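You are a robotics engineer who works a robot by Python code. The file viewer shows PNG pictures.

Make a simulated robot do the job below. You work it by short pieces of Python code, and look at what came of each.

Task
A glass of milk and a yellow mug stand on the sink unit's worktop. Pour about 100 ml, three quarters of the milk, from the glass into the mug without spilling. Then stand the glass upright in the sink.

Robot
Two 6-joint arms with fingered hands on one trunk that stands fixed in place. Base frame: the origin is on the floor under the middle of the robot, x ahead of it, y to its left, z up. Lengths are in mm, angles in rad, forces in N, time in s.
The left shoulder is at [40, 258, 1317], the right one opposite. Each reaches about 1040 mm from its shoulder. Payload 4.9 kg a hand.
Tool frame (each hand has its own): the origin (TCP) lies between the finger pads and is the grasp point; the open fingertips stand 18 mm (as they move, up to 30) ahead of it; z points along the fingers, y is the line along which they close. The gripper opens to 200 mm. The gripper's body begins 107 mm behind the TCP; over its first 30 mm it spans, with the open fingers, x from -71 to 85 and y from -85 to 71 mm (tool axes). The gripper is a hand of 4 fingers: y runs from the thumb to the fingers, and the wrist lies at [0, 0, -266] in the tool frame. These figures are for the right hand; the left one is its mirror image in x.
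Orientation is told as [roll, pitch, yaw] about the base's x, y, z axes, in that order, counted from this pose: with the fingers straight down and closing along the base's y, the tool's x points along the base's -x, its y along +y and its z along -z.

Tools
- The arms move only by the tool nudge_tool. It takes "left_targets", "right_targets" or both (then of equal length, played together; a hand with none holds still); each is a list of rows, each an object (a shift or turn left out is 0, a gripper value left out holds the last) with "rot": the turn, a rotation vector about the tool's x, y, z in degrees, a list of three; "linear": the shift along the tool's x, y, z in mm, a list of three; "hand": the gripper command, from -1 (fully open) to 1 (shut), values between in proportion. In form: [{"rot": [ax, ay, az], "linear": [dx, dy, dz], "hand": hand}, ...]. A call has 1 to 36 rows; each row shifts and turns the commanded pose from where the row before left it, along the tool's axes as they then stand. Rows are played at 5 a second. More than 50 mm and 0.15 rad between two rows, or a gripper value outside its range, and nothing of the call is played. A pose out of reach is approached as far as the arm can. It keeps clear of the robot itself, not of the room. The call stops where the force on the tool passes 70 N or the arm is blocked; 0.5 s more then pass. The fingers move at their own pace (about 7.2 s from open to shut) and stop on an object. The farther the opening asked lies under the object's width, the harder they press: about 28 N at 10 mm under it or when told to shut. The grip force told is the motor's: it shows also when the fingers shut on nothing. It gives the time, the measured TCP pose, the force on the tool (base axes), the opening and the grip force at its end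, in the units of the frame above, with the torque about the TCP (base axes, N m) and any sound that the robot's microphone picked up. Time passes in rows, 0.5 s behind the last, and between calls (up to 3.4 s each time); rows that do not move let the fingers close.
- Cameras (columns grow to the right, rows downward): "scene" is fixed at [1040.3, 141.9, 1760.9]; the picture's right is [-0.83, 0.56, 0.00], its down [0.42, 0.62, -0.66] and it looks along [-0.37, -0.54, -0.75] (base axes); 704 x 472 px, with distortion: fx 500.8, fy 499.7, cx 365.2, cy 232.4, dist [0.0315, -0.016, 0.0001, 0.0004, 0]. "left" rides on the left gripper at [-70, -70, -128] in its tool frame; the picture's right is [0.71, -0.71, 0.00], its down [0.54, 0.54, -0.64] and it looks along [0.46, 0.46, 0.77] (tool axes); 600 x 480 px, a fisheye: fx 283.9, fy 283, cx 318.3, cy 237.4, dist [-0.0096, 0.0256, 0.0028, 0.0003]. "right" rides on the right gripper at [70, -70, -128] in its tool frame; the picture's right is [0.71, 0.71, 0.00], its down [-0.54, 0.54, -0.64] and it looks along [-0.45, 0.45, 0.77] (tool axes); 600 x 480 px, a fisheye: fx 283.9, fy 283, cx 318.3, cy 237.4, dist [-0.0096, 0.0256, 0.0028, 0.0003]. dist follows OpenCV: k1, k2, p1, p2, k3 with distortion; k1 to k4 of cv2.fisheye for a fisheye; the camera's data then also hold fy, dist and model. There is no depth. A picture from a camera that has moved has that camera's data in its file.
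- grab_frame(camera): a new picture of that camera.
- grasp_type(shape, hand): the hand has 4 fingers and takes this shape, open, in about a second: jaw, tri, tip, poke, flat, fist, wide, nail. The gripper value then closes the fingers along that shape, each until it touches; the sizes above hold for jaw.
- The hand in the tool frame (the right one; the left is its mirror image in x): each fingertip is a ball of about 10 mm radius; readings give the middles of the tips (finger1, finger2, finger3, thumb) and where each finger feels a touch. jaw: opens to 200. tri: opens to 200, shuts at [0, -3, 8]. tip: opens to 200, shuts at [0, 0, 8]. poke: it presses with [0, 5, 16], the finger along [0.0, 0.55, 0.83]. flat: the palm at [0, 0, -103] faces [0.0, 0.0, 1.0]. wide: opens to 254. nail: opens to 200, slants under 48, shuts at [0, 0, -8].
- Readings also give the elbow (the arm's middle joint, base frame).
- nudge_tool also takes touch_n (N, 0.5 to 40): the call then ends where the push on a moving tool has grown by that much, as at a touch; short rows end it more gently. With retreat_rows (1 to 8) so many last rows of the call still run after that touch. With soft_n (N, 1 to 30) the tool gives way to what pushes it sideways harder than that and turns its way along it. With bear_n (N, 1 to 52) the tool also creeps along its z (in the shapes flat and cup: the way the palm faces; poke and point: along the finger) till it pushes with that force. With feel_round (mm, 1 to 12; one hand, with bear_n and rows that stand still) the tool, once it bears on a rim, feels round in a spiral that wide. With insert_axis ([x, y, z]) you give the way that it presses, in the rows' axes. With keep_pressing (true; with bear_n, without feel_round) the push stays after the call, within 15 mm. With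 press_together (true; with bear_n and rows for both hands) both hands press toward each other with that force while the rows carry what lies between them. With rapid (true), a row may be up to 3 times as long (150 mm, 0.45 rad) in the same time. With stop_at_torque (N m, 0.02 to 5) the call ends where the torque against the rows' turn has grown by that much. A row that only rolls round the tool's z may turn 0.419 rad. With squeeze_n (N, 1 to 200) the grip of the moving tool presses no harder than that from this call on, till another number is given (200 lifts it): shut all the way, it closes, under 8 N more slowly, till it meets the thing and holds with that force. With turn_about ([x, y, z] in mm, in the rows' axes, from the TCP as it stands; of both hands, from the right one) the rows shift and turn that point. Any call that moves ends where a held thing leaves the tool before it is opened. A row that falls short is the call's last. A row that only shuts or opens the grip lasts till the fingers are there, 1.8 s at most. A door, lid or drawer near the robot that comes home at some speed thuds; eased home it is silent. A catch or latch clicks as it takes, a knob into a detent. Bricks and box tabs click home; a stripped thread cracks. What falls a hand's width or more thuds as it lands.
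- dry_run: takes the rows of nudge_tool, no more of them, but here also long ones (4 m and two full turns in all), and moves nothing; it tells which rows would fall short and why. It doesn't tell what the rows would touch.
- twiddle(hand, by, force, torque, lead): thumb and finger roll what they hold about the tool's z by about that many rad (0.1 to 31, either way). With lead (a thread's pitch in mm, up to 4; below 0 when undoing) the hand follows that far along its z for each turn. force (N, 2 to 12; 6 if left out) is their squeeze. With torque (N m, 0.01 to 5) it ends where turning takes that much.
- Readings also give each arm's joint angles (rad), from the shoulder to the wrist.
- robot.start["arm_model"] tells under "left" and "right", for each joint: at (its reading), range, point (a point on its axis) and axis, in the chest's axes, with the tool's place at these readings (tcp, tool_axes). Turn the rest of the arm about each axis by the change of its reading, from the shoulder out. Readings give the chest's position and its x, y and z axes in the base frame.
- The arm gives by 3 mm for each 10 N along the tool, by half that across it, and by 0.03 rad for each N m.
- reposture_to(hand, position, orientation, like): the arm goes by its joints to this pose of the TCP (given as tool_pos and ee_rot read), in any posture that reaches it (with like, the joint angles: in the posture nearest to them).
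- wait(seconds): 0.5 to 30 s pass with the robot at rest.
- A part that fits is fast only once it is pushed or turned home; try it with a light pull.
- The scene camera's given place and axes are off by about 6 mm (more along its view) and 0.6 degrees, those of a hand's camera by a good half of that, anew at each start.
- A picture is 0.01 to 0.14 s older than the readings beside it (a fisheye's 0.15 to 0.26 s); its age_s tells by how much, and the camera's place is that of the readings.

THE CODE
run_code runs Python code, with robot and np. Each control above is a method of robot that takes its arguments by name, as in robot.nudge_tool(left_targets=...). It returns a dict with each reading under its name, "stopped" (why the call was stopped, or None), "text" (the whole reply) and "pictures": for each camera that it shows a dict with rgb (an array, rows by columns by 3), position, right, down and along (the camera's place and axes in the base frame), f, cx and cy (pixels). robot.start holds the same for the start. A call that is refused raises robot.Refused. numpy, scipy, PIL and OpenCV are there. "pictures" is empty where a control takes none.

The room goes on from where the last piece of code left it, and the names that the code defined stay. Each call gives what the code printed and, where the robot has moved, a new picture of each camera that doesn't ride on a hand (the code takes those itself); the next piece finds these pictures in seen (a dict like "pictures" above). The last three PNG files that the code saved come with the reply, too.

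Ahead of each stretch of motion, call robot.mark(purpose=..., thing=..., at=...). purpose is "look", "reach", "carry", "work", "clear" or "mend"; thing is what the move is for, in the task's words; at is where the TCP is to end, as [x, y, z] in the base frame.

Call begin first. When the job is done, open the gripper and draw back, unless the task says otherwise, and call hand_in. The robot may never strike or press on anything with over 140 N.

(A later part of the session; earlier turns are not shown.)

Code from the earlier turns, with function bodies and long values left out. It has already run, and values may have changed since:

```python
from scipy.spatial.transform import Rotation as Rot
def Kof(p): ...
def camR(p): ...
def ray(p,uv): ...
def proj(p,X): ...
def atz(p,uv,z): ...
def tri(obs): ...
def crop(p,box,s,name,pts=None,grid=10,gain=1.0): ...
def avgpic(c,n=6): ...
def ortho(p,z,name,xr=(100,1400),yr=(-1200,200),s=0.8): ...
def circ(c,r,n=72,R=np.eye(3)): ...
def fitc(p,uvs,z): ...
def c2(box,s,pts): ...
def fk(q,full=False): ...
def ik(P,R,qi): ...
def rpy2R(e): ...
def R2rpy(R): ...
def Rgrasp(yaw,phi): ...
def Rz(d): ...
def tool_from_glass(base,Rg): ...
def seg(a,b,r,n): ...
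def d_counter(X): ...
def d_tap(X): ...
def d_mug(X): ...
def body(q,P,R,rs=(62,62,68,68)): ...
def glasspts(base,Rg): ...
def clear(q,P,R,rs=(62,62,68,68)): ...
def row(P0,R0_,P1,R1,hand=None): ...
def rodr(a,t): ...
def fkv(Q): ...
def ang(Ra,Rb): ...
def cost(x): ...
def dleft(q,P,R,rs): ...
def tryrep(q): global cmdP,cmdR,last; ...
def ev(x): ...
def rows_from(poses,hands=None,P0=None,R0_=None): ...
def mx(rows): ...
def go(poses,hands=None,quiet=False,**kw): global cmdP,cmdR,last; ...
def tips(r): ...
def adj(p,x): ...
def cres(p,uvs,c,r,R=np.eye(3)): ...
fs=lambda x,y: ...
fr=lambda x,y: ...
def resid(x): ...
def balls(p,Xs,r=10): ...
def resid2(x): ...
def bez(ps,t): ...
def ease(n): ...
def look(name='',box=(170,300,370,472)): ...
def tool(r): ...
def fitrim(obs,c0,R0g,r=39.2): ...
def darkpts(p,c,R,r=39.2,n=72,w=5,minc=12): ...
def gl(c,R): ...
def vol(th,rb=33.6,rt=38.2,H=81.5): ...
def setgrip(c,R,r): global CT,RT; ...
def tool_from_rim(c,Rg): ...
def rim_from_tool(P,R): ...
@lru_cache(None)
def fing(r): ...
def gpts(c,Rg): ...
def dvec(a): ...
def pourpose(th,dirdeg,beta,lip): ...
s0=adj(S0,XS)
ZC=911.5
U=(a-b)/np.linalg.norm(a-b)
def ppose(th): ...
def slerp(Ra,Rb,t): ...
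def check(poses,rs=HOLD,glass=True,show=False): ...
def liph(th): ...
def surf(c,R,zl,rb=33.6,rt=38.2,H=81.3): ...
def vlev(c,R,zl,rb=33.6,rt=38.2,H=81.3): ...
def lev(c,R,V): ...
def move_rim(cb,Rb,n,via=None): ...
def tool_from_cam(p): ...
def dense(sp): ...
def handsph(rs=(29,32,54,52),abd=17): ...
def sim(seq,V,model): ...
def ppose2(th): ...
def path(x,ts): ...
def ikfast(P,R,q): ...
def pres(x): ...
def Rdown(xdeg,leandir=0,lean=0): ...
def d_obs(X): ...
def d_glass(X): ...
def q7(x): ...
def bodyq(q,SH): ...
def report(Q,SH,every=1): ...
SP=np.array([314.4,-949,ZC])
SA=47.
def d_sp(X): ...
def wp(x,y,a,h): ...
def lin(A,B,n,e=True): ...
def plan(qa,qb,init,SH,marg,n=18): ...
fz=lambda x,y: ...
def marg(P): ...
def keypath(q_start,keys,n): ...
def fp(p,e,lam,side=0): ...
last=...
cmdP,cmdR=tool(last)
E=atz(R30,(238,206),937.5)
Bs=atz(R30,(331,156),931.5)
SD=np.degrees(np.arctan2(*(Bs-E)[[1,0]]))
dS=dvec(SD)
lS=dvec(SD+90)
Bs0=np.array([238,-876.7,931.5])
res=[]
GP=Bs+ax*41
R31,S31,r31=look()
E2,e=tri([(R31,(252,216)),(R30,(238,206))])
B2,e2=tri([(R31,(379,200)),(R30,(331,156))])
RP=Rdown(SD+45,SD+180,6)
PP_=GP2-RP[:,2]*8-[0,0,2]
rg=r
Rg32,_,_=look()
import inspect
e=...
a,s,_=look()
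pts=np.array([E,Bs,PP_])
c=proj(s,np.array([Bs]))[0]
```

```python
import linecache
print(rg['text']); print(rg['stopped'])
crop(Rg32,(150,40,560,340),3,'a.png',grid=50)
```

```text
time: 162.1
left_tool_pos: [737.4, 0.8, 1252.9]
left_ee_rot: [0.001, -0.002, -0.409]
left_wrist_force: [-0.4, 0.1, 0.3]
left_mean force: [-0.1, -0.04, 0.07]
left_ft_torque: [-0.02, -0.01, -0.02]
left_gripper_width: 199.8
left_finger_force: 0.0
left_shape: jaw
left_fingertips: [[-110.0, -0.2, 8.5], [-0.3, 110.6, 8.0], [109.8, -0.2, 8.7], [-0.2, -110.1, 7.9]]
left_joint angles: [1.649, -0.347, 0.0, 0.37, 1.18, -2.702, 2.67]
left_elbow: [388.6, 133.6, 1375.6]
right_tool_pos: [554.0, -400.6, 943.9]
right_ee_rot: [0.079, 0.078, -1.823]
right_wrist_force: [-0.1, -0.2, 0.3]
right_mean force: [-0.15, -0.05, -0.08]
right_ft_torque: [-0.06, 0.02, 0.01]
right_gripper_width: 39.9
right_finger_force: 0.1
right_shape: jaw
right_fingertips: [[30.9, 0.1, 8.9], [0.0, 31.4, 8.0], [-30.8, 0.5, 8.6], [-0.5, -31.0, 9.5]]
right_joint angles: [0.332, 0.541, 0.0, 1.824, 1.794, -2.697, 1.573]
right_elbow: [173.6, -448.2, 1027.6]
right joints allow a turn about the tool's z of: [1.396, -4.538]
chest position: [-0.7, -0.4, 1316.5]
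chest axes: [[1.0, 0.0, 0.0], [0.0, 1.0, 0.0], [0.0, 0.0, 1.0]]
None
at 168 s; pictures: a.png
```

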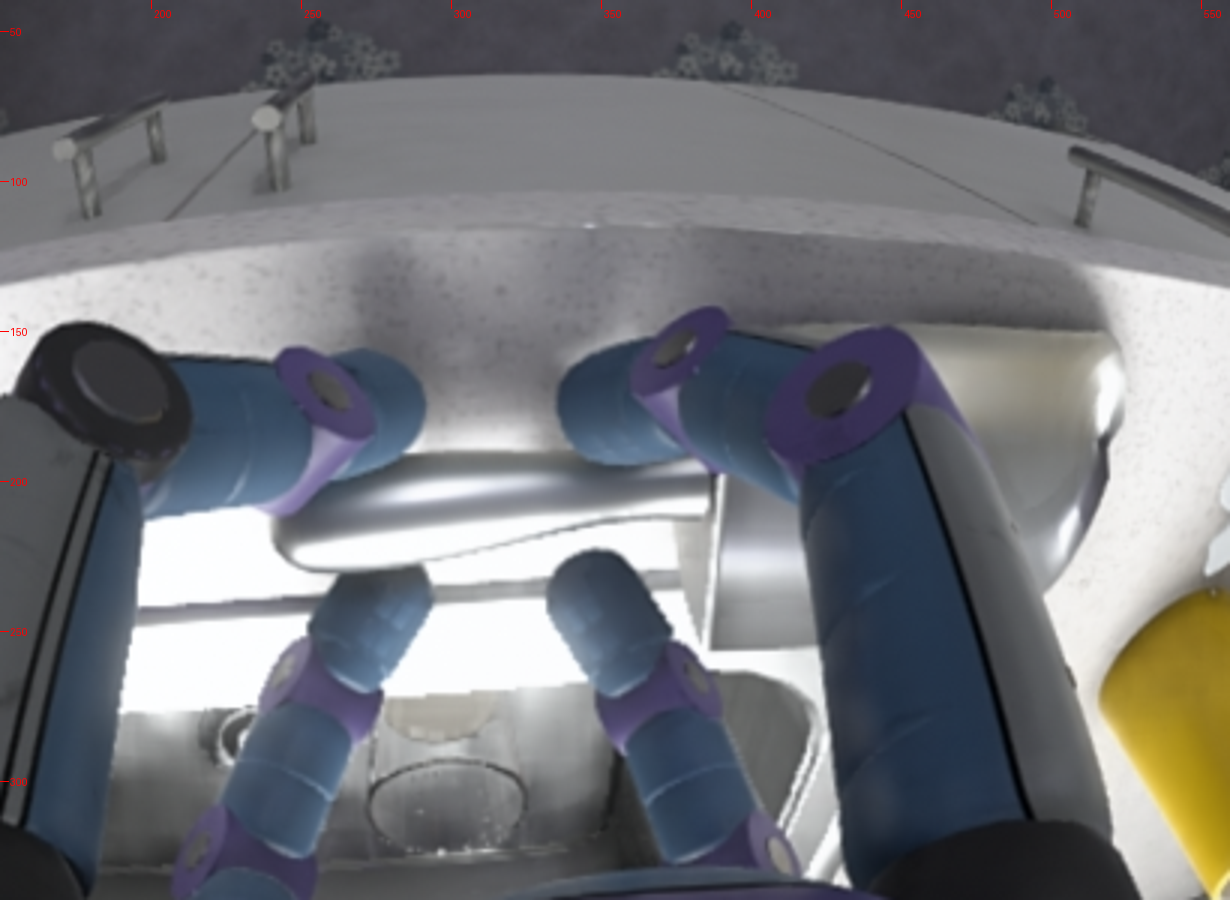

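```python
for r_ in (r31,rg,last):
    print(r_['time'],r_['right_gripper_width'],r_['right_fingertips'],r_['right_tool_pos'])
    print((tips(r_)-Bs*[1,1,0])@np.c_[dS,lS,[0,0,1]])
print(E2,e,B2,e2)
print(rg.keys())
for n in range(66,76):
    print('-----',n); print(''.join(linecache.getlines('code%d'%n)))
```

```text
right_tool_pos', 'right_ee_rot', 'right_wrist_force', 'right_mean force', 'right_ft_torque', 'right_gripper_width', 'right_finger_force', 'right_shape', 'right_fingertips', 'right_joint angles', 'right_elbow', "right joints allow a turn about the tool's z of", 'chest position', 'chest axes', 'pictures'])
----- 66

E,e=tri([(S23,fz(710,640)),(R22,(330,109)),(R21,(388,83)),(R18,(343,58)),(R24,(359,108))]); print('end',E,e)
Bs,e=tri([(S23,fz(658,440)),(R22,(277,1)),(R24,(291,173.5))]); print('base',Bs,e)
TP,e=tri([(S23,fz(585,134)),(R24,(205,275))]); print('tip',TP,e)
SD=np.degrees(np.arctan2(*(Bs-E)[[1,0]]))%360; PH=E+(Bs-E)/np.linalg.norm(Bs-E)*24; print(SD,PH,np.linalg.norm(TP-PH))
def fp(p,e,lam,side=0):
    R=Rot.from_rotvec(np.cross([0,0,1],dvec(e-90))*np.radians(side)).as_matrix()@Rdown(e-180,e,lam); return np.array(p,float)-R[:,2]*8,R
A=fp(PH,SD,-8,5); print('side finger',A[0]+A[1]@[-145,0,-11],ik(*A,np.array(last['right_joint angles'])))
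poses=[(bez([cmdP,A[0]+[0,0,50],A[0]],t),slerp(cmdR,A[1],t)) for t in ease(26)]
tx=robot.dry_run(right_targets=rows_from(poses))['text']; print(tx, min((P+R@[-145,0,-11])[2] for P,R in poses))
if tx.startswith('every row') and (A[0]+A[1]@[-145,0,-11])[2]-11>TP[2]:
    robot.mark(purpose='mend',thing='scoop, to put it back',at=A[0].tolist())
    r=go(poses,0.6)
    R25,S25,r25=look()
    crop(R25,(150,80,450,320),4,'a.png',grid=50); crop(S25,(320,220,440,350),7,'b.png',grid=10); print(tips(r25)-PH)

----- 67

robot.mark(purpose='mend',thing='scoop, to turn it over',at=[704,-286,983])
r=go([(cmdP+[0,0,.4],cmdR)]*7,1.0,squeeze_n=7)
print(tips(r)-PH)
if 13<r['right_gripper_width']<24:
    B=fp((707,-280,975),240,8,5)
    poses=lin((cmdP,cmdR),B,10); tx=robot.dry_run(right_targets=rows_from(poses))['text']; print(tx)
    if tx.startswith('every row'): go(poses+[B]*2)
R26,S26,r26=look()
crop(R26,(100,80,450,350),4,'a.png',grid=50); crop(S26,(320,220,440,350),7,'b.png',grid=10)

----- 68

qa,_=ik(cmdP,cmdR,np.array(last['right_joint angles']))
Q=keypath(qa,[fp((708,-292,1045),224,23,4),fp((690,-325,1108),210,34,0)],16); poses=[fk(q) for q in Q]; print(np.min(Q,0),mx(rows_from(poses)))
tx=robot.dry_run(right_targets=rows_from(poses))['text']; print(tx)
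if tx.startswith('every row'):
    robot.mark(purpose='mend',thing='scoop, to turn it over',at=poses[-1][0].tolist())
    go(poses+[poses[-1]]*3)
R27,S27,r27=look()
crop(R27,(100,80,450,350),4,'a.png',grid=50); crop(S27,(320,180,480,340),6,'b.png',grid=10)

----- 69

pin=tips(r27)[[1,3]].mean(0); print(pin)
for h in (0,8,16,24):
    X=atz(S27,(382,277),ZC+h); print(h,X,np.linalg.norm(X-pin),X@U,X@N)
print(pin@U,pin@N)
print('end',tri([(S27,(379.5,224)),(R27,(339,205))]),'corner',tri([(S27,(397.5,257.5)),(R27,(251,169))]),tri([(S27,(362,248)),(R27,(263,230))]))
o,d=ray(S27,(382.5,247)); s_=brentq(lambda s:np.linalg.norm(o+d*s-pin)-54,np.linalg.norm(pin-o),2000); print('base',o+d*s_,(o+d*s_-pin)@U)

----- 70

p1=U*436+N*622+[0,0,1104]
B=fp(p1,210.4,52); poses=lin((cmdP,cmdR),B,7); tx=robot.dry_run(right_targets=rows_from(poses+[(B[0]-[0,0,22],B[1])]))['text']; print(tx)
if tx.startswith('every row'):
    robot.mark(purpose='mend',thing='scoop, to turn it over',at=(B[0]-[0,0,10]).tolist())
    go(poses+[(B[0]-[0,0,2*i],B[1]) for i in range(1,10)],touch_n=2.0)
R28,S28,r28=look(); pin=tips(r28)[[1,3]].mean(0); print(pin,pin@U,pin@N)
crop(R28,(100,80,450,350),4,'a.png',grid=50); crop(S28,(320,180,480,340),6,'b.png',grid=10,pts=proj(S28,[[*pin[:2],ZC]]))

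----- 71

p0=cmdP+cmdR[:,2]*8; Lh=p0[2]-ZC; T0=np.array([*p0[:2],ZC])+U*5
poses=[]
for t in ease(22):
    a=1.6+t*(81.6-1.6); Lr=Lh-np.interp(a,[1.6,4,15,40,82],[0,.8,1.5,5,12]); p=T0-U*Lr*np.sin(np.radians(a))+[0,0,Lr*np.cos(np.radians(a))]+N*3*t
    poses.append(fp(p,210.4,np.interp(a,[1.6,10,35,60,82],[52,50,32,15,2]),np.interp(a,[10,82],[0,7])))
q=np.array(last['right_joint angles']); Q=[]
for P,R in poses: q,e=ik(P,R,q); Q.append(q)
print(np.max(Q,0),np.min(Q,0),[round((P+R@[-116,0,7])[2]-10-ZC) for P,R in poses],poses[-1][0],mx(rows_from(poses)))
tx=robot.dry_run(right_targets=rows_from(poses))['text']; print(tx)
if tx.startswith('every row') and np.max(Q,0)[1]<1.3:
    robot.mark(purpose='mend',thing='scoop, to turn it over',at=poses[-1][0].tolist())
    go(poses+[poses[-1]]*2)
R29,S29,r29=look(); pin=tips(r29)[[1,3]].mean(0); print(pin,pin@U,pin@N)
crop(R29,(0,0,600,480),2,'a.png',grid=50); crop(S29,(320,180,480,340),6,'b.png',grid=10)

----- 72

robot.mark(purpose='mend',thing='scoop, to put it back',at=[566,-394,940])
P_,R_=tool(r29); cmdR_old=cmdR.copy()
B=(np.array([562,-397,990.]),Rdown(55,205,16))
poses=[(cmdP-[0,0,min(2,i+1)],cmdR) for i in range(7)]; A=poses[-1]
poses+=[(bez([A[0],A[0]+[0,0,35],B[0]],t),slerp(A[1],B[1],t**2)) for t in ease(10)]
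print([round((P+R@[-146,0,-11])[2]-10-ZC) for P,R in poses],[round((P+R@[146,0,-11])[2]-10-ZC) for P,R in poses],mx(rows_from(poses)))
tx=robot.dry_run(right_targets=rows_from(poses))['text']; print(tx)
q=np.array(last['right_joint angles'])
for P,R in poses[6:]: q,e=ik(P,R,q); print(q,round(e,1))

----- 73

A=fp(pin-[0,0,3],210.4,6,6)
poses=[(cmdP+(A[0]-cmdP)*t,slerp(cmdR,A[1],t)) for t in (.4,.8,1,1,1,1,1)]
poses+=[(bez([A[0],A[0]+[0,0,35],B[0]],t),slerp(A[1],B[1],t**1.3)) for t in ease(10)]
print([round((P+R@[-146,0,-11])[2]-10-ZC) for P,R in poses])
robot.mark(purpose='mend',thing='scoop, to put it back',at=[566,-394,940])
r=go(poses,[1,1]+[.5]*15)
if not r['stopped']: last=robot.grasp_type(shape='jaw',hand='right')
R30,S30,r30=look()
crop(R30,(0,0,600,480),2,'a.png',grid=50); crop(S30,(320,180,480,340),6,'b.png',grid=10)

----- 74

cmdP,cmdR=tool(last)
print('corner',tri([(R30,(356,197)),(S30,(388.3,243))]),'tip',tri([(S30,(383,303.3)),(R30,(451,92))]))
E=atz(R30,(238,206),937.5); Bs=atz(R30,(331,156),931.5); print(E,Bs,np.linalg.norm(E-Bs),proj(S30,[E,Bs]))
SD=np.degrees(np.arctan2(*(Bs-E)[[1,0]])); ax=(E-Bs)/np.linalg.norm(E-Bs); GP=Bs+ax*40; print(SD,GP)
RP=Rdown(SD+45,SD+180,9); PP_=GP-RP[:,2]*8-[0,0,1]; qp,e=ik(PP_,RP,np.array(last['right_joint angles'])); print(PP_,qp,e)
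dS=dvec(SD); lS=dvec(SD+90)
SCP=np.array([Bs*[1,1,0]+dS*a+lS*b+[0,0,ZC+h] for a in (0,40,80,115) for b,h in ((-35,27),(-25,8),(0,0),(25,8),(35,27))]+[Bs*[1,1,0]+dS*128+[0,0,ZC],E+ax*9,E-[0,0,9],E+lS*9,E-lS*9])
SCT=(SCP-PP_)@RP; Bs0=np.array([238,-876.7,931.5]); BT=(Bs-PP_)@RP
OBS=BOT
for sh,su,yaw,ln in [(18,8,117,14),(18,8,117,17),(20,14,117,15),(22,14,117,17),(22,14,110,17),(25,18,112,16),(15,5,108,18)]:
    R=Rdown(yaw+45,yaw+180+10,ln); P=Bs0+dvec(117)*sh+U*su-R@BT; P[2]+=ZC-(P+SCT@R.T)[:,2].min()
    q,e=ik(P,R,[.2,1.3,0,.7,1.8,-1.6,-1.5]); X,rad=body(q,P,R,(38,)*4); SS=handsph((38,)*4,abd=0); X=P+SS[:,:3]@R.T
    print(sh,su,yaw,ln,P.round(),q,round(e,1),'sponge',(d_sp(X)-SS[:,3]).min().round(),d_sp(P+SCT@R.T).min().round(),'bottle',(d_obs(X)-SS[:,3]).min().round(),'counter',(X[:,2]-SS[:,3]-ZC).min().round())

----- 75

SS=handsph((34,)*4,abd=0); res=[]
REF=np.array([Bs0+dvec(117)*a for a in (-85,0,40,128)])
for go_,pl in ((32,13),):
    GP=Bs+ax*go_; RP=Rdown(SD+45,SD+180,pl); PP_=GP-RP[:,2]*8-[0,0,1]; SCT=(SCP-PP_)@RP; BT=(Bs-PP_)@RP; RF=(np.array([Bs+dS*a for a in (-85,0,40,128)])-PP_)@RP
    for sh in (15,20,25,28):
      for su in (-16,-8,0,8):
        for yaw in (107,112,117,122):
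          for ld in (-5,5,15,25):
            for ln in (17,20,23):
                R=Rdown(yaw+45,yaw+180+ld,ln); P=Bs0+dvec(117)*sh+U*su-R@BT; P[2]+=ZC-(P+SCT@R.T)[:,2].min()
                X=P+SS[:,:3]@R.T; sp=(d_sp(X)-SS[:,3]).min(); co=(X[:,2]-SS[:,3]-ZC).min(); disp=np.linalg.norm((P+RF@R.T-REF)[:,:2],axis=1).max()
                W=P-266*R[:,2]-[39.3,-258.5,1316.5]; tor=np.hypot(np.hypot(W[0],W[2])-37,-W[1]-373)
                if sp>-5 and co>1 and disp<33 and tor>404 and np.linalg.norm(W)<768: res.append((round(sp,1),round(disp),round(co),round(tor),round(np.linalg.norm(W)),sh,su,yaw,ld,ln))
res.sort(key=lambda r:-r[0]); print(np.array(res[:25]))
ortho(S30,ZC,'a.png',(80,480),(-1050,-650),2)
at 168 s; pictures: none, as the robot has not moved
```

```python
for r_ in (r31,rg,last):
    print(r_['time'],r_['right_gripper_width'],r_['right_fingertips'],r_['right_tool_pos'])
    print((tips(r_)-Bs*[1,1,0])@np.c_[dS,lS,[0,0,1]])
print(E2,B2)
print(np.array(res[:12]))
ortho(s0,ZC+15,'a.png',(80,480),(-1050,-650),2)
ortho(s,ZC+15,'b.png',(80,480),(-1050,-650),2)
```

```text
158.8 49.4 [[34.1, -0.6, 8.3], [0.0, 34.1, 7.4], [-33.9, 0.7, 8.0], [-0.1, -33.5, 8.0]] [551.6, -400.8, 941.4]
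[[-18.292  24.253 938.19 ]
 [-18.048 -24.393 939.306]
 [-64.447 -24.796 928.719]
 [-64.742  23.286 928.514]]
162.1 39.9 [[30.9, 0.1, 8.9], [0.0, 31.4, 8.0], [-30.8, 0.5, 8.6], [-0.5, -31.0, 9.5]] [554.0, -400.6, 943.9]
[[-18.22   20.423 937.47 ]
 [-18.088 -23.559 938.42 ]
 [-61.381 -23.443 932.992]
 [-62.076  20.257 931.98 ]]
164.7 39.9 [[30.9, 0.1, 8.9], [0.0, 31.4, 8.0], [-30.8, 0.5, 8.6], [-0.5, -31.0, 9.5]] [552.4, -402.0, 968.6]
[[-19.956  20.125 964.039]
 [-19.702 -23.854 965.06 ]
 [-62.401 -23.946 956.084]
 [-63.209  19.749 954.954]]
[ 521.175 -418.36   935.982] [ 585.946 -376.567  938.295]
[[  3.7  32.    3.  408.  761.   28.  -16.  117.   -5.   20. ]
 [  3.1  32.    3.  409.  758.   28.   -8.  122.   -5.   20. ]
 [  2.2  29.    3.  408.  760.   28.   -8.  117.   -5.   20. ]
 [  1.8  29.    3.  411.  764.   25.  -16.  117.   -5.   20. ]
 [  1.8  32.    3.  406.  760.   28.   -8.  112.   -5.   20. ]
 [  1.7  32.    3.  409.  759.   28.  -16.  117.    5.   20. ]
 [  1.6  30.    3.  409.  757.   28.    0.  122.   -5.   20. ]
 [  1.3  30.    3.  412.  761.   25.   -8.  122.   -5.   20. ]
 [  1.1  32.    3.  409.  755.   28.   -8.  122.    5.   20. ]
 [  0.8  29.    3.  408.  758.   28.    0.  117.   -5.   20. ]
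 [  0.5  26.    3.  411.  763.   25.   -8.  117.   -5.   20. ]
 [  0.5  32.    2.  408.  754.   28.  -16.  117.   15.   20. ]]
at 168 s; pictures: a.png, b.png
```

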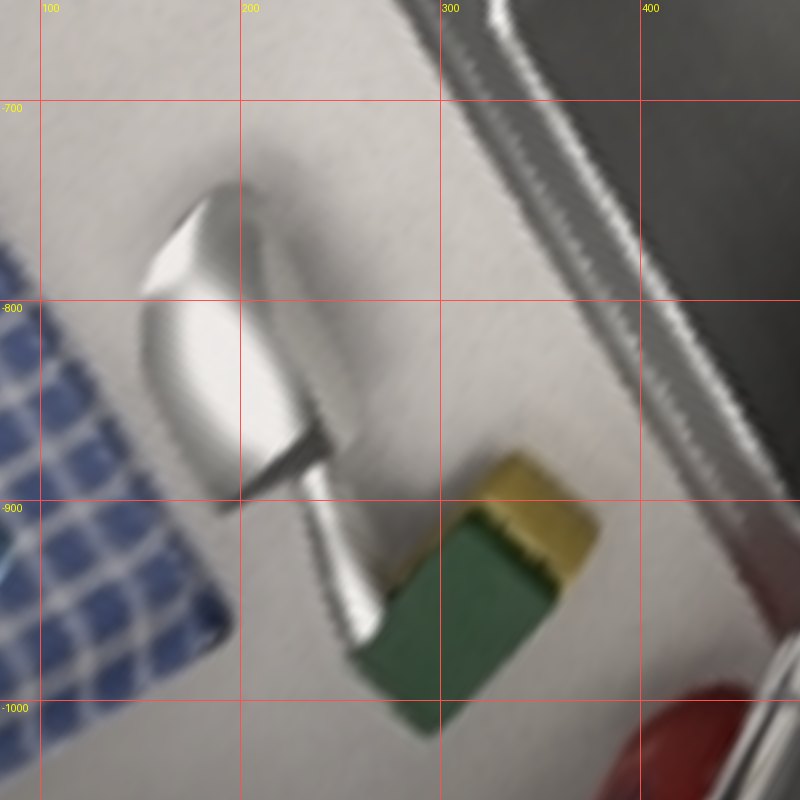

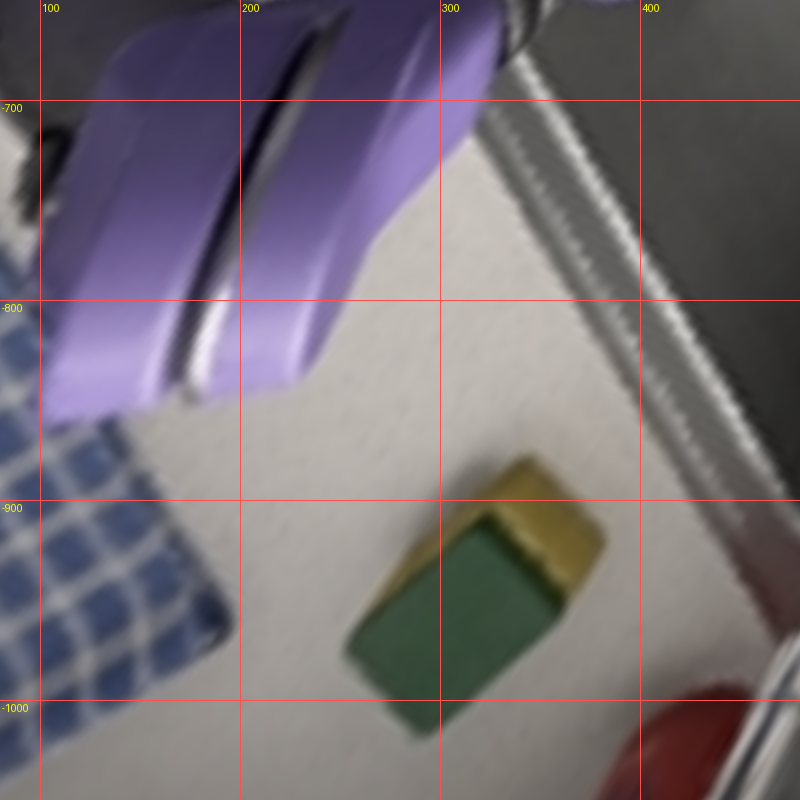

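```python
PP2=PP_+lS*1.2+dS*1.0-[0,0,2.0]
poses=[(cmdP+(PP2-cmdP)*t,slerp(cmdR,RP,min(1,t*1.3))) for t in ease(6)]
print(robot.dry_run(right_targets=rows_from(poses))['text'])
robot.mark(purpose='mend',thing='scoop, to put it back',at=PP2.tolist())
r=go(poses,0.52)
print((tips(r)-Bs*[1,1,0])@np.c_[dS,lS,[0,0,1]])
if not r['stopped']:
    r=go([(cmdP,cmdR)]*3,0.92,squeeze_n=20)
    print((tips(r)-Bs*[1,1,0])@np.c_[dS,lS,[0,0,1]])
R33,S33,r33=look()
crop(R33,(150,40,560,340),3,'a.png',grid=50); crop(S33,(320,180,480,340),6,'c.png',grid=10)
```

```text
every row is in reach
right fingertips at the last pose, as now bent (base frame): [[562.0, -369.0, 935.0], [584.0, -406.0, 937.0], [547.0, -429.0, 931.0], [524.0, -391.0, 931.0]]
time: 171.8
right_tool_pos: [552.4, -398.6, 942.5]
right_ee_rot: [0.079, 0.074, -1.82]
right_wrist_force: [0.1, 0.4, 0.3]
right_ft_torque: [-0.01, -0.05, 0.0]
right_gripper_width: 46.4
right_finger_force: 0.1
right_shape: jaw
right_fingertips: [[32.1, 0.2, 8.0], [-0.2, 34.0, 8.0], [-33.8, 0.1, 8.1], [0.1, -32.3, 8.7]]
right_joint angles: [0.328, 0.536, 0.0, 1.827, 1.792, -2.702, 1.573]
right_elbow: [175.0, -450.1, 1022.3]
right joints allow a turn about the tool's z of: [1.396, -4.538]
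stopped None err [-0.576 -0.329  1.405] [-0.067 -0.267  0.108]
[[-17.855  23.79  936.936]
 [-16.712 -22.947 937.208]
 [-64.153 -22.842 931.956]
 [-63.122  24.039 931.316]]
time: 174.4
right_tool_pos: [552.8, -399.0, 942.4]
right_ee_rot: [0.083, 0.083, -1.815]
right_wrist_force: [0.0, 1.1, 0.3]
right_mean force: [0.02, 0.28, 0.42]
right_ft_torque: [0.2, -0.2, 0.06]
right_gripper_width: 27.8
right_finger_force: 19.8
right_shape: jaw
right_fingertips: [[16.0, -4.9, 3.6], [-4.0, 17.9, 3.6], [-19.9, 4.5, 5.7], [-0.1, -19.8, 7.2]]
right_touch: [[11.5, -1.0, 5.7], [-0.8, 11.5, 5.8], [-17.6, -0.1, 3.6], [-3.6, -15.3, 5.0]]
right_joint angles: [0.326, 0.543, 0.0, 1.827, 1.784, -2.677, 1.552]
right_elbow: [173.0, -450.7, 1024.3]
right joints allow a turn about the tool's z of: [1.396, -4.538]
stopped None err [-0.176 -0.729  1.305] [ 0.377 -0.615  0.376]
[[-33.12   15.493 939.746]
 [-30.956 -14.758 939.972]
 [-51.274 -16.658 935.461]
 [-54.463  14.506 933.605]]
at 174 s; pictures: scene, a.png, c.png
```

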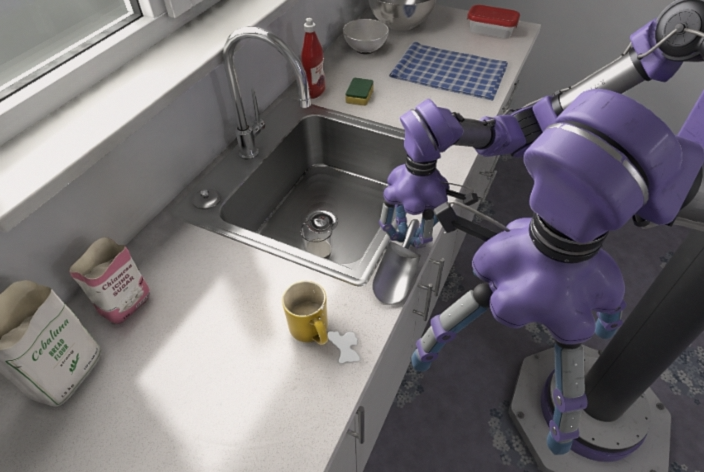

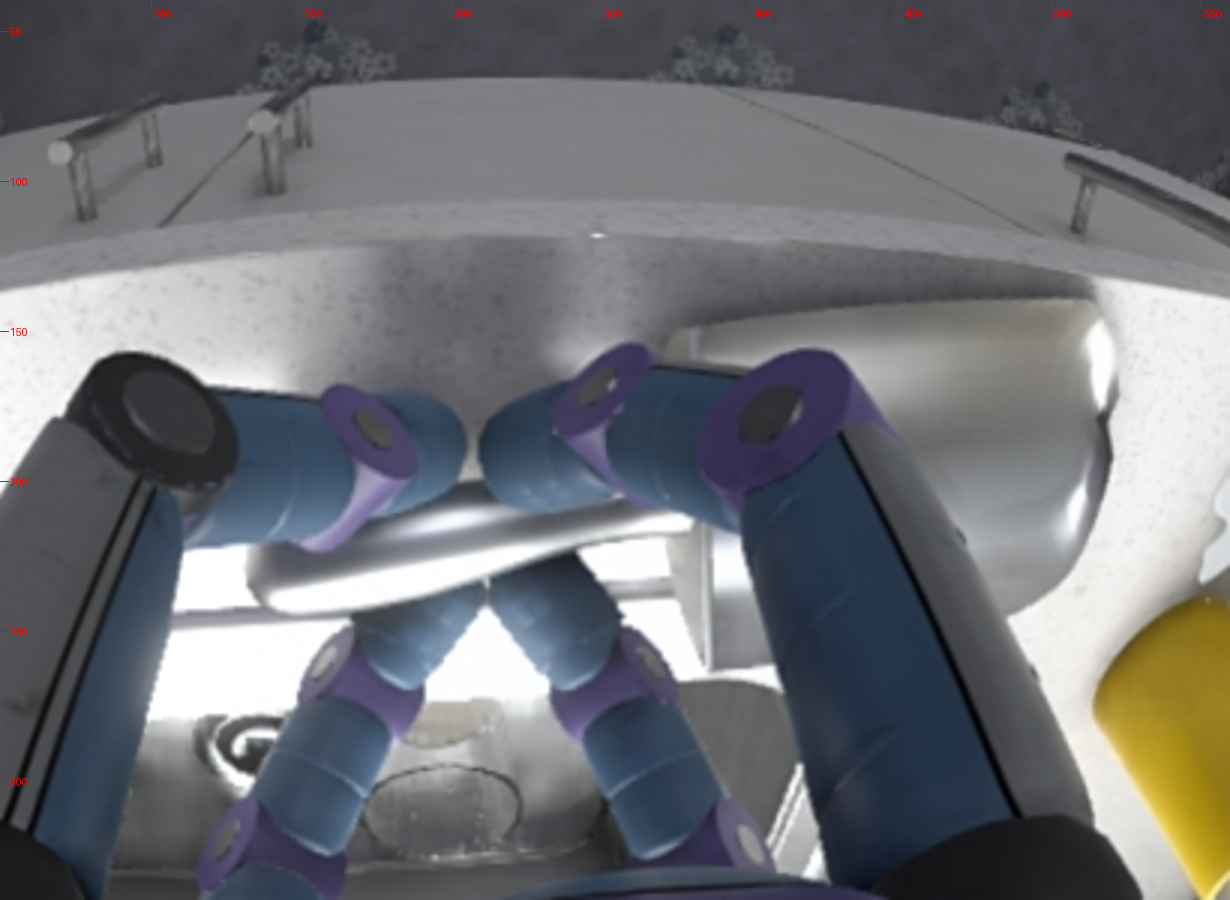

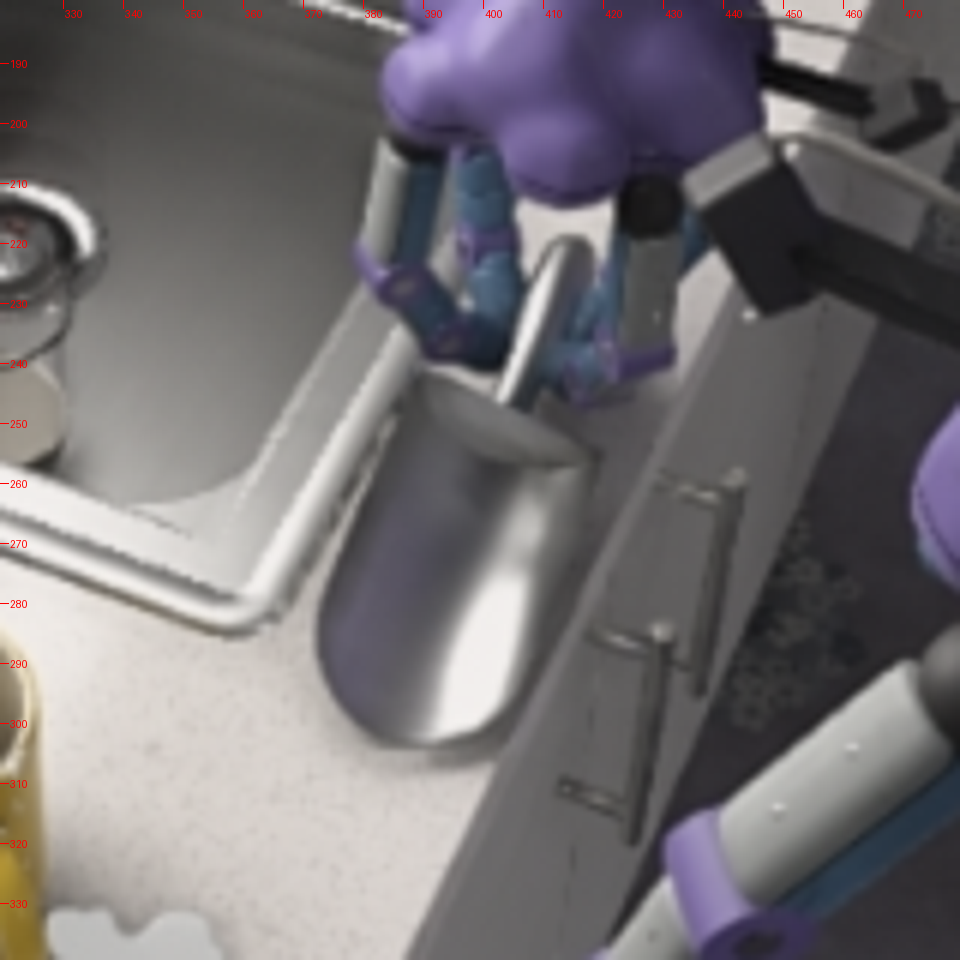

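```python
B=(cmdP+[2,-6,42],Rdown(SD+45+2,SD+180-3,13))
poses=[(bez([cmdP,cmdP+[0,0,25],B[0]],t),slerp(cmdR,B[1],t)) for t in ease(9)]
print(robot.dry_run(right_targets=rows_from(poses))['text'])
robot.mark(purpose='mend',thing='scoop, to put it back',at=[243,-885,938])
r=go(poses+[B]*2)
R34,S34,r34=look()
crop(R34,(150,40,560,340),3,'a.png',grid=50); crop(S34,(320,180,480,340),6,'c.png',grid=10)
```

```text
every row is in reach
right fingertips at the last pose, as now bent (base frame): [[554.0, -388.0, 982.0], [572.0, -413.0, 983.0], [557.0, -425.0, 976.0], [537.0, -400.0, 974.0]]
time: 177.9
right_tool_pos: [555.3, -404.3, 982.7]
right_ee_rot: [0.173, 0.143, -1.773]
right_wrist_force: [-0.1, -0.3, -0.8]
right_mean force: [-0.1, 0.04, -1.09]
right_ft_torque: [-0.02, 0.02, -0.01]
right_gripper_width: 28.1
right_finger_force: 19.9
right_shape: jaw
right_fingertips: [[17.1, -4.0, 4.6], [-2.8, 18.2, 5.2], [-19.9, 4.5, 5.7], [-0.1, -19.8, 6.0]]
right_touch: [[11.9, -0.1, 6.0], [0.3, 13.4, 5.9], [-15.8, 0.7, 3.5], [-3.6, -14.6, 3.9]]
right_joint angles: [0.305, 0.695, 0.0, 1.908, 1.803, -2.452, 1.438]
right_elbow: [157.5, -495.3, 1051.8]
right joints allow a turn about the tool's z of: [1.571, -4.363]
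stopped None err [ 0.324 -0.029 -0.395] [-0.095  0.138  0.265]
at 178 s; pictures: scene, a.png, c.png
```

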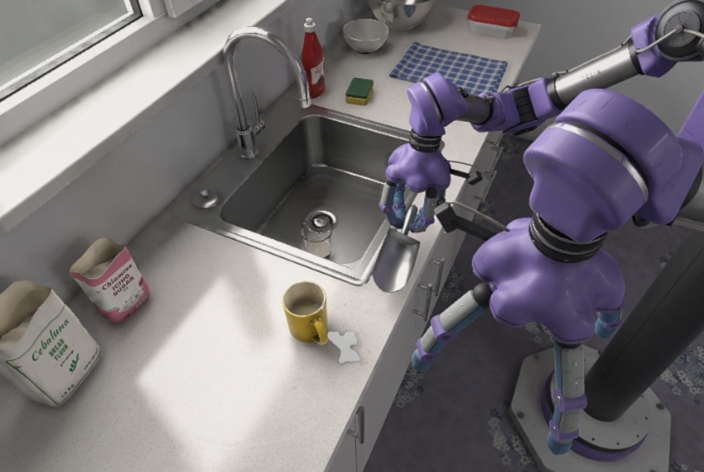

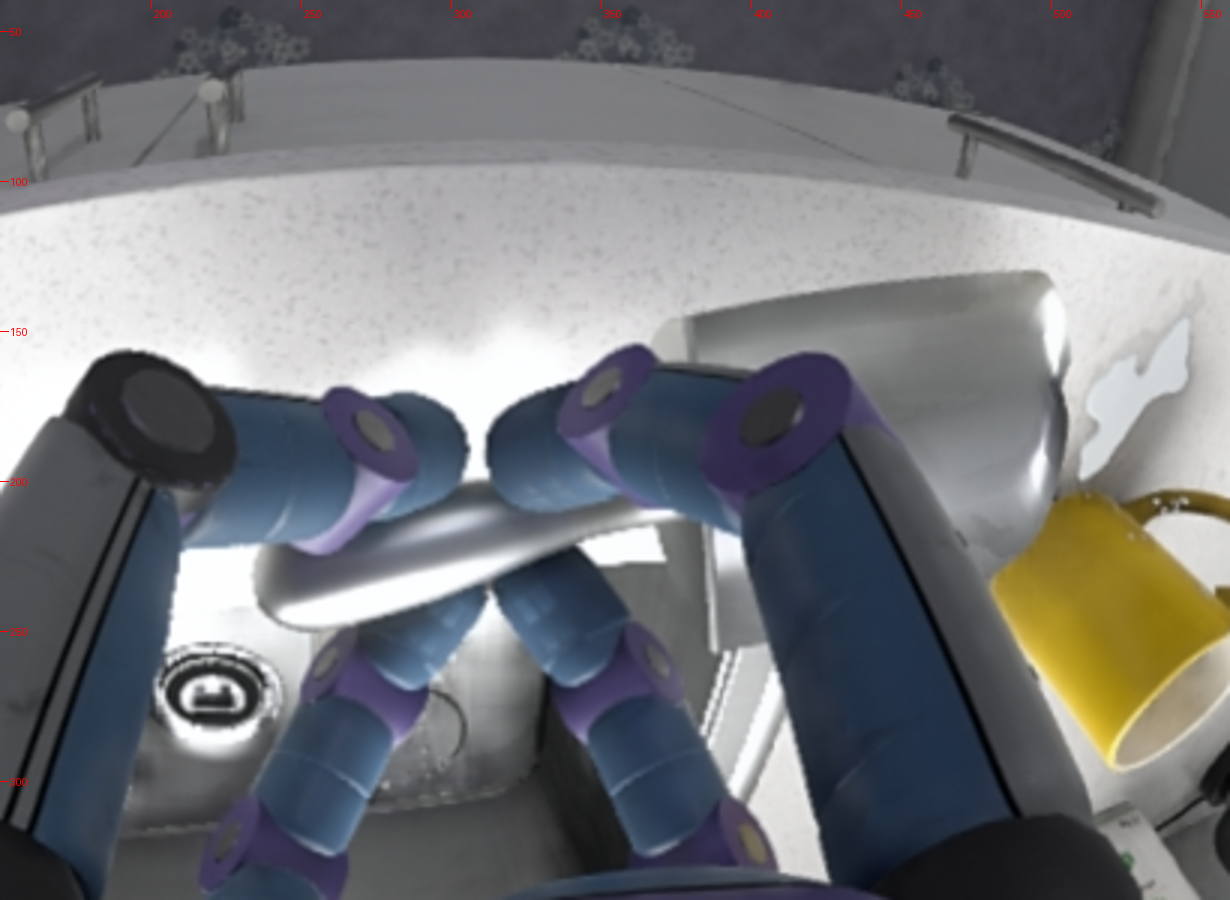

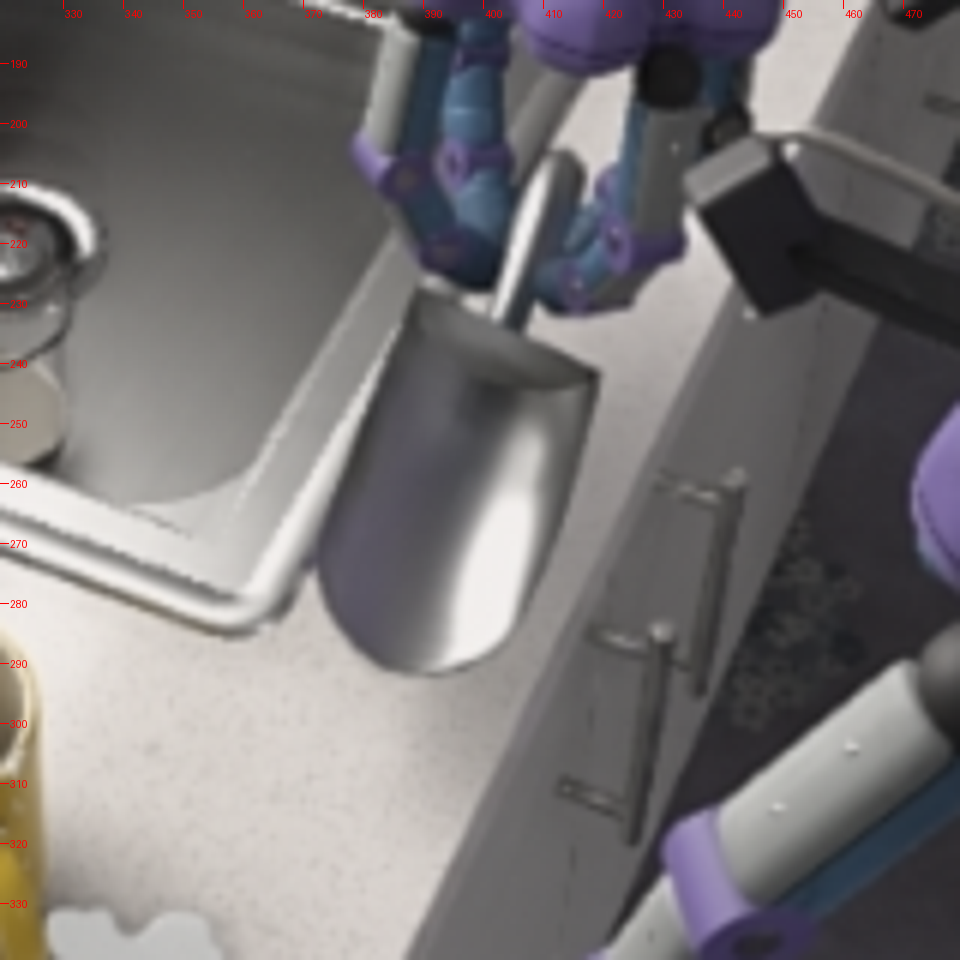

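```python
Pn,Rn=tool(r34)
f={}
for k,(a_,b_) in dict(tip=((390.5,291.7),(505,178)),end=((412.5,206),(236,233)),cl=((418.5,241.5),(379,145.5)),cr=((389.5,227.5),(387,256))).items():
    X,e=tri([(S34,a_),(R34,b_)]); f[k]=X; print(k,X,e,(X-Pn)@Rn)
mid=(f['cl']+f['cr'])/2; print(mid,np.linalg.norm(f['cl']-f['cr']),np.linalg.norm(f['tip']-f['end']))
# rigid model fit
from scipy.optimize import least_squares
MP=dict(tip=[128,0,-21],end=[-79,0,4],cl=[0,35,13],cr=[0,-35,13],g=[-41,0,2])
obs=dict(tip=((390.5,291.7),(505,178)),end=((412.5,206),(236,233)),cl=((418.5,241.5),(379,145.5)),cr=((389.5,227.5),(387,256)))
gc=Pn+Rn@np.mean(r34['right_touch'],0)
def pose_(x): return x[:3],Rot.from_euler('xyz',x[3:],degrees=True).as_matrix()
def rs(x):
    p,R=pose_(x); o=[]
    for k,(a_,b_) in obs.items():
        X=p+R@MP[k]; o+=list(proj(S34,[X])[0]-a_)+list((proj(R34,[X])[0]-b_)*[.5,.5 if k!='tip' else .1])
    o+=list(((p+R@MP['g']-gc)@R)[1:]*.5)
    return o
so=least_squares(rs,[590,-380,970,0,10,38]); print(so.x,np.round(so.fun,1))
pS,RS=pose_(so.x); BT=(pS-Pn)@Rn; RT=Rn.T@RS; print(BT,RT)
SM=np.array([[a,b,h-21.] for a in (0,40,80,115) for b,h in ((-35,30),(-25,8),(0,0),(25,8),(35,30))]+[[128,0,-21],[-82,0,4],[-70,0,-8],[-70,12,4],[-70,-12,4]])
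SCT=BT+SM@RT.T
R=Rdown(119+45,119+180-3,20); print('scoop rpy at dest',Rot.from_matrix(R@RT).as_euler('xyz',degrees=True))
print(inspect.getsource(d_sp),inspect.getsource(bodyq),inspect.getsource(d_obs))
```

```text
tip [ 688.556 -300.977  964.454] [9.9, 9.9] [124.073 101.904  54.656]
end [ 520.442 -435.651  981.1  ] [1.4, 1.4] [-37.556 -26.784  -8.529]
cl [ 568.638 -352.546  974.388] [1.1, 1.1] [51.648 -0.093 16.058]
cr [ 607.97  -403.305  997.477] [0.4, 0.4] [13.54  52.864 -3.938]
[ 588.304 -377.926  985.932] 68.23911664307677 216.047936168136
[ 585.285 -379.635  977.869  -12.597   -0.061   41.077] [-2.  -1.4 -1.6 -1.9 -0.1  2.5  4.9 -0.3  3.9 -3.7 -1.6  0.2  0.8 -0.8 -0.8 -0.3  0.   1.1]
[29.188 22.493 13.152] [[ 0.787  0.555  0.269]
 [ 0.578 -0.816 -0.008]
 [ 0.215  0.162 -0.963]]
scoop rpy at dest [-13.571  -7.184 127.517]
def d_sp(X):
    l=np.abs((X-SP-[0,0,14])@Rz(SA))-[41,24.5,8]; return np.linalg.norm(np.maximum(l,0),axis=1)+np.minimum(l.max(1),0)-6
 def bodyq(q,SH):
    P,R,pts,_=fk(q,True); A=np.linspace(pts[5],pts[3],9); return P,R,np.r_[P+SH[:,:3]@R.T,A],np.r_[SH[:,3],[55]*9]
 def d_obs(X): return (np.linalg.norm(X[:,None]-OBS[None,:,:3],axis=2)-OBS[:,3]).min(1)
at 178 s; pictures: none, as the robot has not moved
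```

```python
SS=handsph((33,)*4,abd=0); res=[]
REF=np.array([Bs0+dvec(118)*a for a in (-82,0,40,128)]); RF=BT+np.array([[a,0,0] for a in (-82,0,40,128)])@RT.T
def dest(sh,su,yaw,ld,ln):
    R=Rdown(yaw+45,ld,ln); P=Bs0+dvec(118)*sh+U*su-R@BT; P[2]+=ZC-(P+SCT@R.T)[:,2].min(); return P,R
for sh in (15,20,25,28):
  for su in (-16,-12,-8,-4,0):
    for yaw in (106,110,114,118):
      for ld in (285,290,295,300,305,315):
        for ln in (16,18,20,22):
            P,R=dest(sh,su,yaw,ld,ln)
            X=P+SS[:,:3]@R.T; sp=min((d_sp(X)-SS[:,3]).min(),d_sp(P+SCT@R.T).min()); co=(X[:,2]-SS[:,3]-ZC).min(); disp=np.linalg.norm((P+RF@R.T-REF)[:,:2],axis=1).max()
            W=P-266*R[:,2]-[39.3,-258.5,1316.5]; tor=np.hypot(np.hypot(W[0],W[2])-37,-W[1]-373)
            eu=Rot.from_matrix(R@RT).as_euler('xyz',degrees=True)
            if sp>-5 and co>1 and disp<33 and tor>404 and np.linalg.norm(W)<768: res.append((round(sp,1),round(disp),round(co),round(tor),round(np.linalg.norm(W)),sh,su,yaw,ld,ln,*eu.round()))
res.sort(key=lambda r:-r[0]); np.set_printoptions(linewidth=200); print(len(res)); print(np.array(res[:30]))
print(SP,SA,robot.start['arm_model']['right'])
```

```text
27
[[ -3.   32.    1.  405.  759.   25.  -12.  114.  285.   18.  -15.   -5.  122. ]
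 [ -3.   32.    1.  405.  757.   28.  -16.  110.  295.   18.  -11.   -6.  119. ]
 [ -3.1  29.    1.  405.  760.   25.  -16.  110.  285.   18.  -14.   -5.  118. ]
 [ -3.3  32.    2.  405.  755.   28.   -8.  114.  295.   18.  -12.   -5.  123. ]
 [ -3.6  32.    2.  405.  761.   25.  -16.  106.  285.   18.  -13.   -5.  115. ]
 [ -3.7  30.    1.  405.  756.   28.  -12.  110.  295.   18.  -11.   -6.  119. ]
 [ -3.8  29.    2.  407.  760.   25.  -16.  110.  290.   18.  -12.   -5.  119. ]
 [ -3.8  32.    2.  405.  752.   28.    0.  118.  295.   18.  -13.   -5.  126. ]
 [ -3.9  32.    2.  407.  759.   25.  -12.  114.  290.   18.  -13.   -5.  122. ]
 [ -3.9  30.    1.  405.  758.   25.   -8.  114.  285.   18.  -15.   -5.  122. ]
 [ -4.   27.    1.  405.  759.   25.  -12.  110.  285.   18.  -14.   -5.  118. ]
 [ -4.   30.    2.  405.  754.   28.   -4.  114.  295.   18.  -12.   -5.  123. ]
 [ -4.3  29.    1.  405.  755.   28.   -8.  110.  295.   18.  -11.   -6.  119. ]
 [ -4.3  32.    1.  405.  753.   28.   -8.  114.  300.   18.  -10.   -6.  123. ]
 [ -4.4  32.    2.  406.  761.   25.  -16.  106.  290.   18.  -11.   -6.  115. ]
 [ -4.4  32.    1.  406.  757.   25.   -4.  118.  290.   18.  -15.   -5.  126. ]
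 [ -4.4  33.    1.  404.  756.   28.  -12.  106.  295.   18.   -9.   -6.  115. ]
 [ -4.4  32.    2.  405.  751.   28.    0.  118.  300.   18.  -12.   -5.  127. ]
 [ -4.5  32.    2.  407.  758.   25.  -12.  114.  295.   18.  -12.   -5.  123. ]
 [ -4.6  29.    1.  407.  760.   25.  -16.  110.  295.   18.  -11.   -6.  119. ]
 [ -4.6  30.    2.  405.  760.   25.  -12.  106.  285.   18.  -13.   -5.  115. ]
 [ -4.8  27.    2.  407.  759.   25.  -12.  110.  290.   18.  -12.   -5.  119. ]
 [ -4.8  30.    2.  406.  758.   25.   -8.  114.  290.   18.  -13.   -5.  122. ]
 [ -4.8  28.    1.  405.  757.   25.   -4.  114.  285.   18.  -15.   -5.  122. ]
 [ -4.9  26.    1.  405.  759.   25.   -8.  110.  285.   18.  -14.   -5.  118. ]
 [ -4.9  28.    1.  405.  754.   28.   -4.  110.  295.   18.  -11.   -6.  119. ]
 [ -4.9  30.    1.  405.  753.   28.   -4.  114.  300.   18.  -10.   -6.  123. ]]
[ 314.4 -949.   911.5] 47.0 {'at': [0.32166, 2.19074, 0.0, 2.06804, -1.50814, 1.93138, 1.75196], 'range': [[-1.15192, 2.96706], [-0.40143, 2.56563], [0.0, 0.0], [0.03491, 2.51327], [-2.86234, 2.86234], [-2.86234, 2.86234], [-3.00197, 3.00197]], 'point': [[40.0, -181.7, 0.0], [40.0, -258.1, 0.0], [19.4, -349.2, 61.7], [2.5, -561.8, 216.1], [129.4, -535.8, 238.8], [378.7, -430.8, 242.8], [378.7, -430.8, 187.8]], 'axis': [[0.0, -1.0, 0.0], [-0.9487, 0.0, -0.3162], [0.0, 0.0, 0.0], [-0.2573, 0.581, 0.7721], [0.9215, 0.3882, 0.015], [0.1954, 0.8439, -0.4997], [0.0004, 0.0004, -1.0]], 'slides': [False, False, False, False, False, False, False], 'tcp': [378.8, -430.7, -22.9], 'tool_axes': [[-0.9177, 0.3972, -0.0002], [0.3972, 0.9177, 0.0005], [0.0004, 0.0004, -1.0]]}
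at 178 s; pictures: none, as the robot has not moved
```

```python
SS=handsph((34,)*4,abd=0); res=[]
AA=(-82,0,25,64,128)
REF=np.array([Bs0+dvec(118)*a for a in AA]); RF=BT+np.array([[a,0,0] for a in AA])@RT.T
for sh in (22,25,28,31):
  for su in (-24,-20,-16,-12,-8):
    for yaw in (102,106,110,114,118):
      for ld in (280,285,290,295,300,305):
        for ln in (17,18,19,20):
            P,R=dest(sh,su,yaw,ld,ln); P=P+[0,0,1]
            X=P+SS[:,:3]@R.T; sp=min((d_sp(X)-SS[:,3]).min(),d_sp(P+SCT@R.T).min()); co=(X[:,2]-SS[:,3]-ZC).min(); disp=np.linalg.norm((P+RF@R.T-REF)[:,:2],axis=1)
            W=P-266*R[:,2]-[39.3,-258.5,1316.5]; tor=np.hypot(np.hypot(W[0],W[2])-37,-W[1]-373)
            eu=Rot.from_matrix(R@RT).as_euler('xyz',degrees=True)
            if sp>-3 and co>1 and disp[1:4].max()<35 and disp.max()<40 and tor>404 and np.linalg.norm(W)<768: res.append((round(sp,1),round(disp[2]),round(disp.max()),round(co),round(tor),round(np.linalg.norm(W)),sh,su,yaw,ld,ln,*eu.round(),round(((P+SCT@R.T)@U).min())))
res.sort(key=lambda r:-r[0]); print(len(res)); print(np.array(res[:30]))
P,R=dest(*res[0][6:11]); X=P+SS[:,:3]@R.T; i=np.argmin(d_sp(X)-SS[:,3]); print(SS[i],X[i])
print('towel edge U',[atz(s0,uv,ZC+3)@U for uv in proj(s0,np.array([[80,-765,ZC+15],[196,-960,ZC+15]]))])
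crop(s0,(335,55,455,125),9,'a.png',pts=proj(s0,np.r_[P+SCT@R.T,REF]))
crop(s0,(335,55,455,125),9,'b.png',pts=proj(s0,Bs0+np.r_[SM,[MP['cl'],MP['cr']]]@Rz(118).T))
```

```text
45
[[  -1.2   32.    38.     2.   405.   761.    25.   -20.   114.   285.    18.   -15.    -5.   122.  -297. ]
 [  -1.3   34.    34.     2.   406.   762.    25.   -24.   110.   285.    18.   -14.    -5.   118.  -297. ]
 [  -1.3   32.    39.     1.   406.   756.    31.    -8.   118.   295.    19.   -13.    -6.   126.  -293. ]
 [  -1.4   34.    34.     1.   405.   759.    31.   -16.   110.   290.    19.   -12.    -6.   119.  -289. ]
 [  -1.5   29.    39.     1.   406.   761.    22.   -16.   118.   280.    18.   -18.    -4.   126.  -301. ]
 [  -1.6   29.    38.     1.   405.   758.    25.   -12.   118.   285.    18.   -16.    -4.   126.  -297. ]
 [  -1.7   33.    37.     2.   404.   756.    28.   -16.   114.   295.    18.   -12.    -5.   123.  -294. ]
 [  -1.8   33.    38.     2.   405.   763.    25.   -24.   106.   285.    18.   -13.    -5.   115.  -297. ]
 [  -2.    34.    34.     3.   407.   762.    25.   -24.   110.   290.    18.   -12.    -5.   119.  -297. ]
 [  -2.    30.    37.     2.   404.   754.    28.    -8.   118.   295.    18.   -13.    -5.   126.  -293. ]
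 [  -2.    33.    37.     1.   406.   757.    31.   -12.   114.   295.    19.   -12.    -6.   123.  -289. ]
 [  -2.1   32.    38.     2.   406.   761.    25.   -20.   114.   290.    18.   -13.    -5.   122.  -298. ]
 [  -2.1   30.    35.     2.   405.   760.    25.   -16.   114.   285.    18.   -15.    -5.   122.  -293. ]
 [  -2.1   34.    34.     2.   404.   757.    28.   -20.   110.   295.    18.   -11.    -6.   119.  -293. ]
 [  -2.1   33.    33.     1.   405.   758.    31.   -12.   110.   290.    19.   -12.    -6.   119.  -285. ]
 [  -2.2   26.    36.     1.   406.   760.    22.   -12.   118.   280.    18.   -18.    -4.   126.  -297. ]
 [  -2.2   31.    32.     2.   405.   761.    25.   -20.   110.   285.    18.   -14.    -5.   118.  -293. ]
 [  -2.2   33.    37.     1.   407.   763.    28.   -20.   106.   285.    19.   -13.    -6.   115.  -293. ]
 [  -2.3   30.    36.     1.   406.   763.    22.   -20.   114.   280.    18.   -16.    -4.   122.  -297. ]
 [  -2.3   30.    39.     1.   405.   762.    28.   -16.   102.   280.    19.   -13.    -6.   111.  -289. ]
 [  -2.3   31.    35.     2.   404.   755.    28.   -12.   114.   295.    18.   -12.    -5.   123.  -290. ]
 [  -2.3   32.    39.     1.   407.   754.    31.    -8.   118.   300.    19.   -12.    -6.   127.  -293. ]
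 [  -2.4   27.    35.     1.   405.   757.    25.    -8.   118.   285.    18.   -16.    -4.   126.  -293. ]
 [  -2.4   31.    40.     1.   409.   759.    28.   -12.   118.   295.    19.   -13.    -6.   126.  -297. ]
 [  -2.5   34.    34.     1.   408.   763.    28.   -20.   110.   290.    19.   -12.    -6.   119.  -293. ]
 [  -2.6   32.    32.     2.   407.   765.    22.   -24.   110.   280.    18.   -15.    -5.   118.  -298. ]
 [  -2.6   29.    38.     2.   406.   758.    25.   -12.   118.   290.    18.   -15.    -5.   126.  -297. ]
 [  -2.6   33.    37.     2.   405.   755.    28.   -16.   114.   300.    18.   -10.    -6.   123.  -294. ]
 [  -2.6   30.    37.     2.   405.   753.    28.    -8.   118.   300.    18.   -12.    -5.   127.  -293. ]
 [  -2.7   33.    38.     2.   407.   760.    25.   -20.   114.   295.    18.   -12.    -5.   123.  -298. ]]
[-58.804   0.    -21.083  12.5  ] [ 284.952 -924.193  942.671]
towel edge U [np.float64(-336.60004438197956), np.float64(-335.2105604676508)]
at 178 s; pictures: a.png, b.png
```

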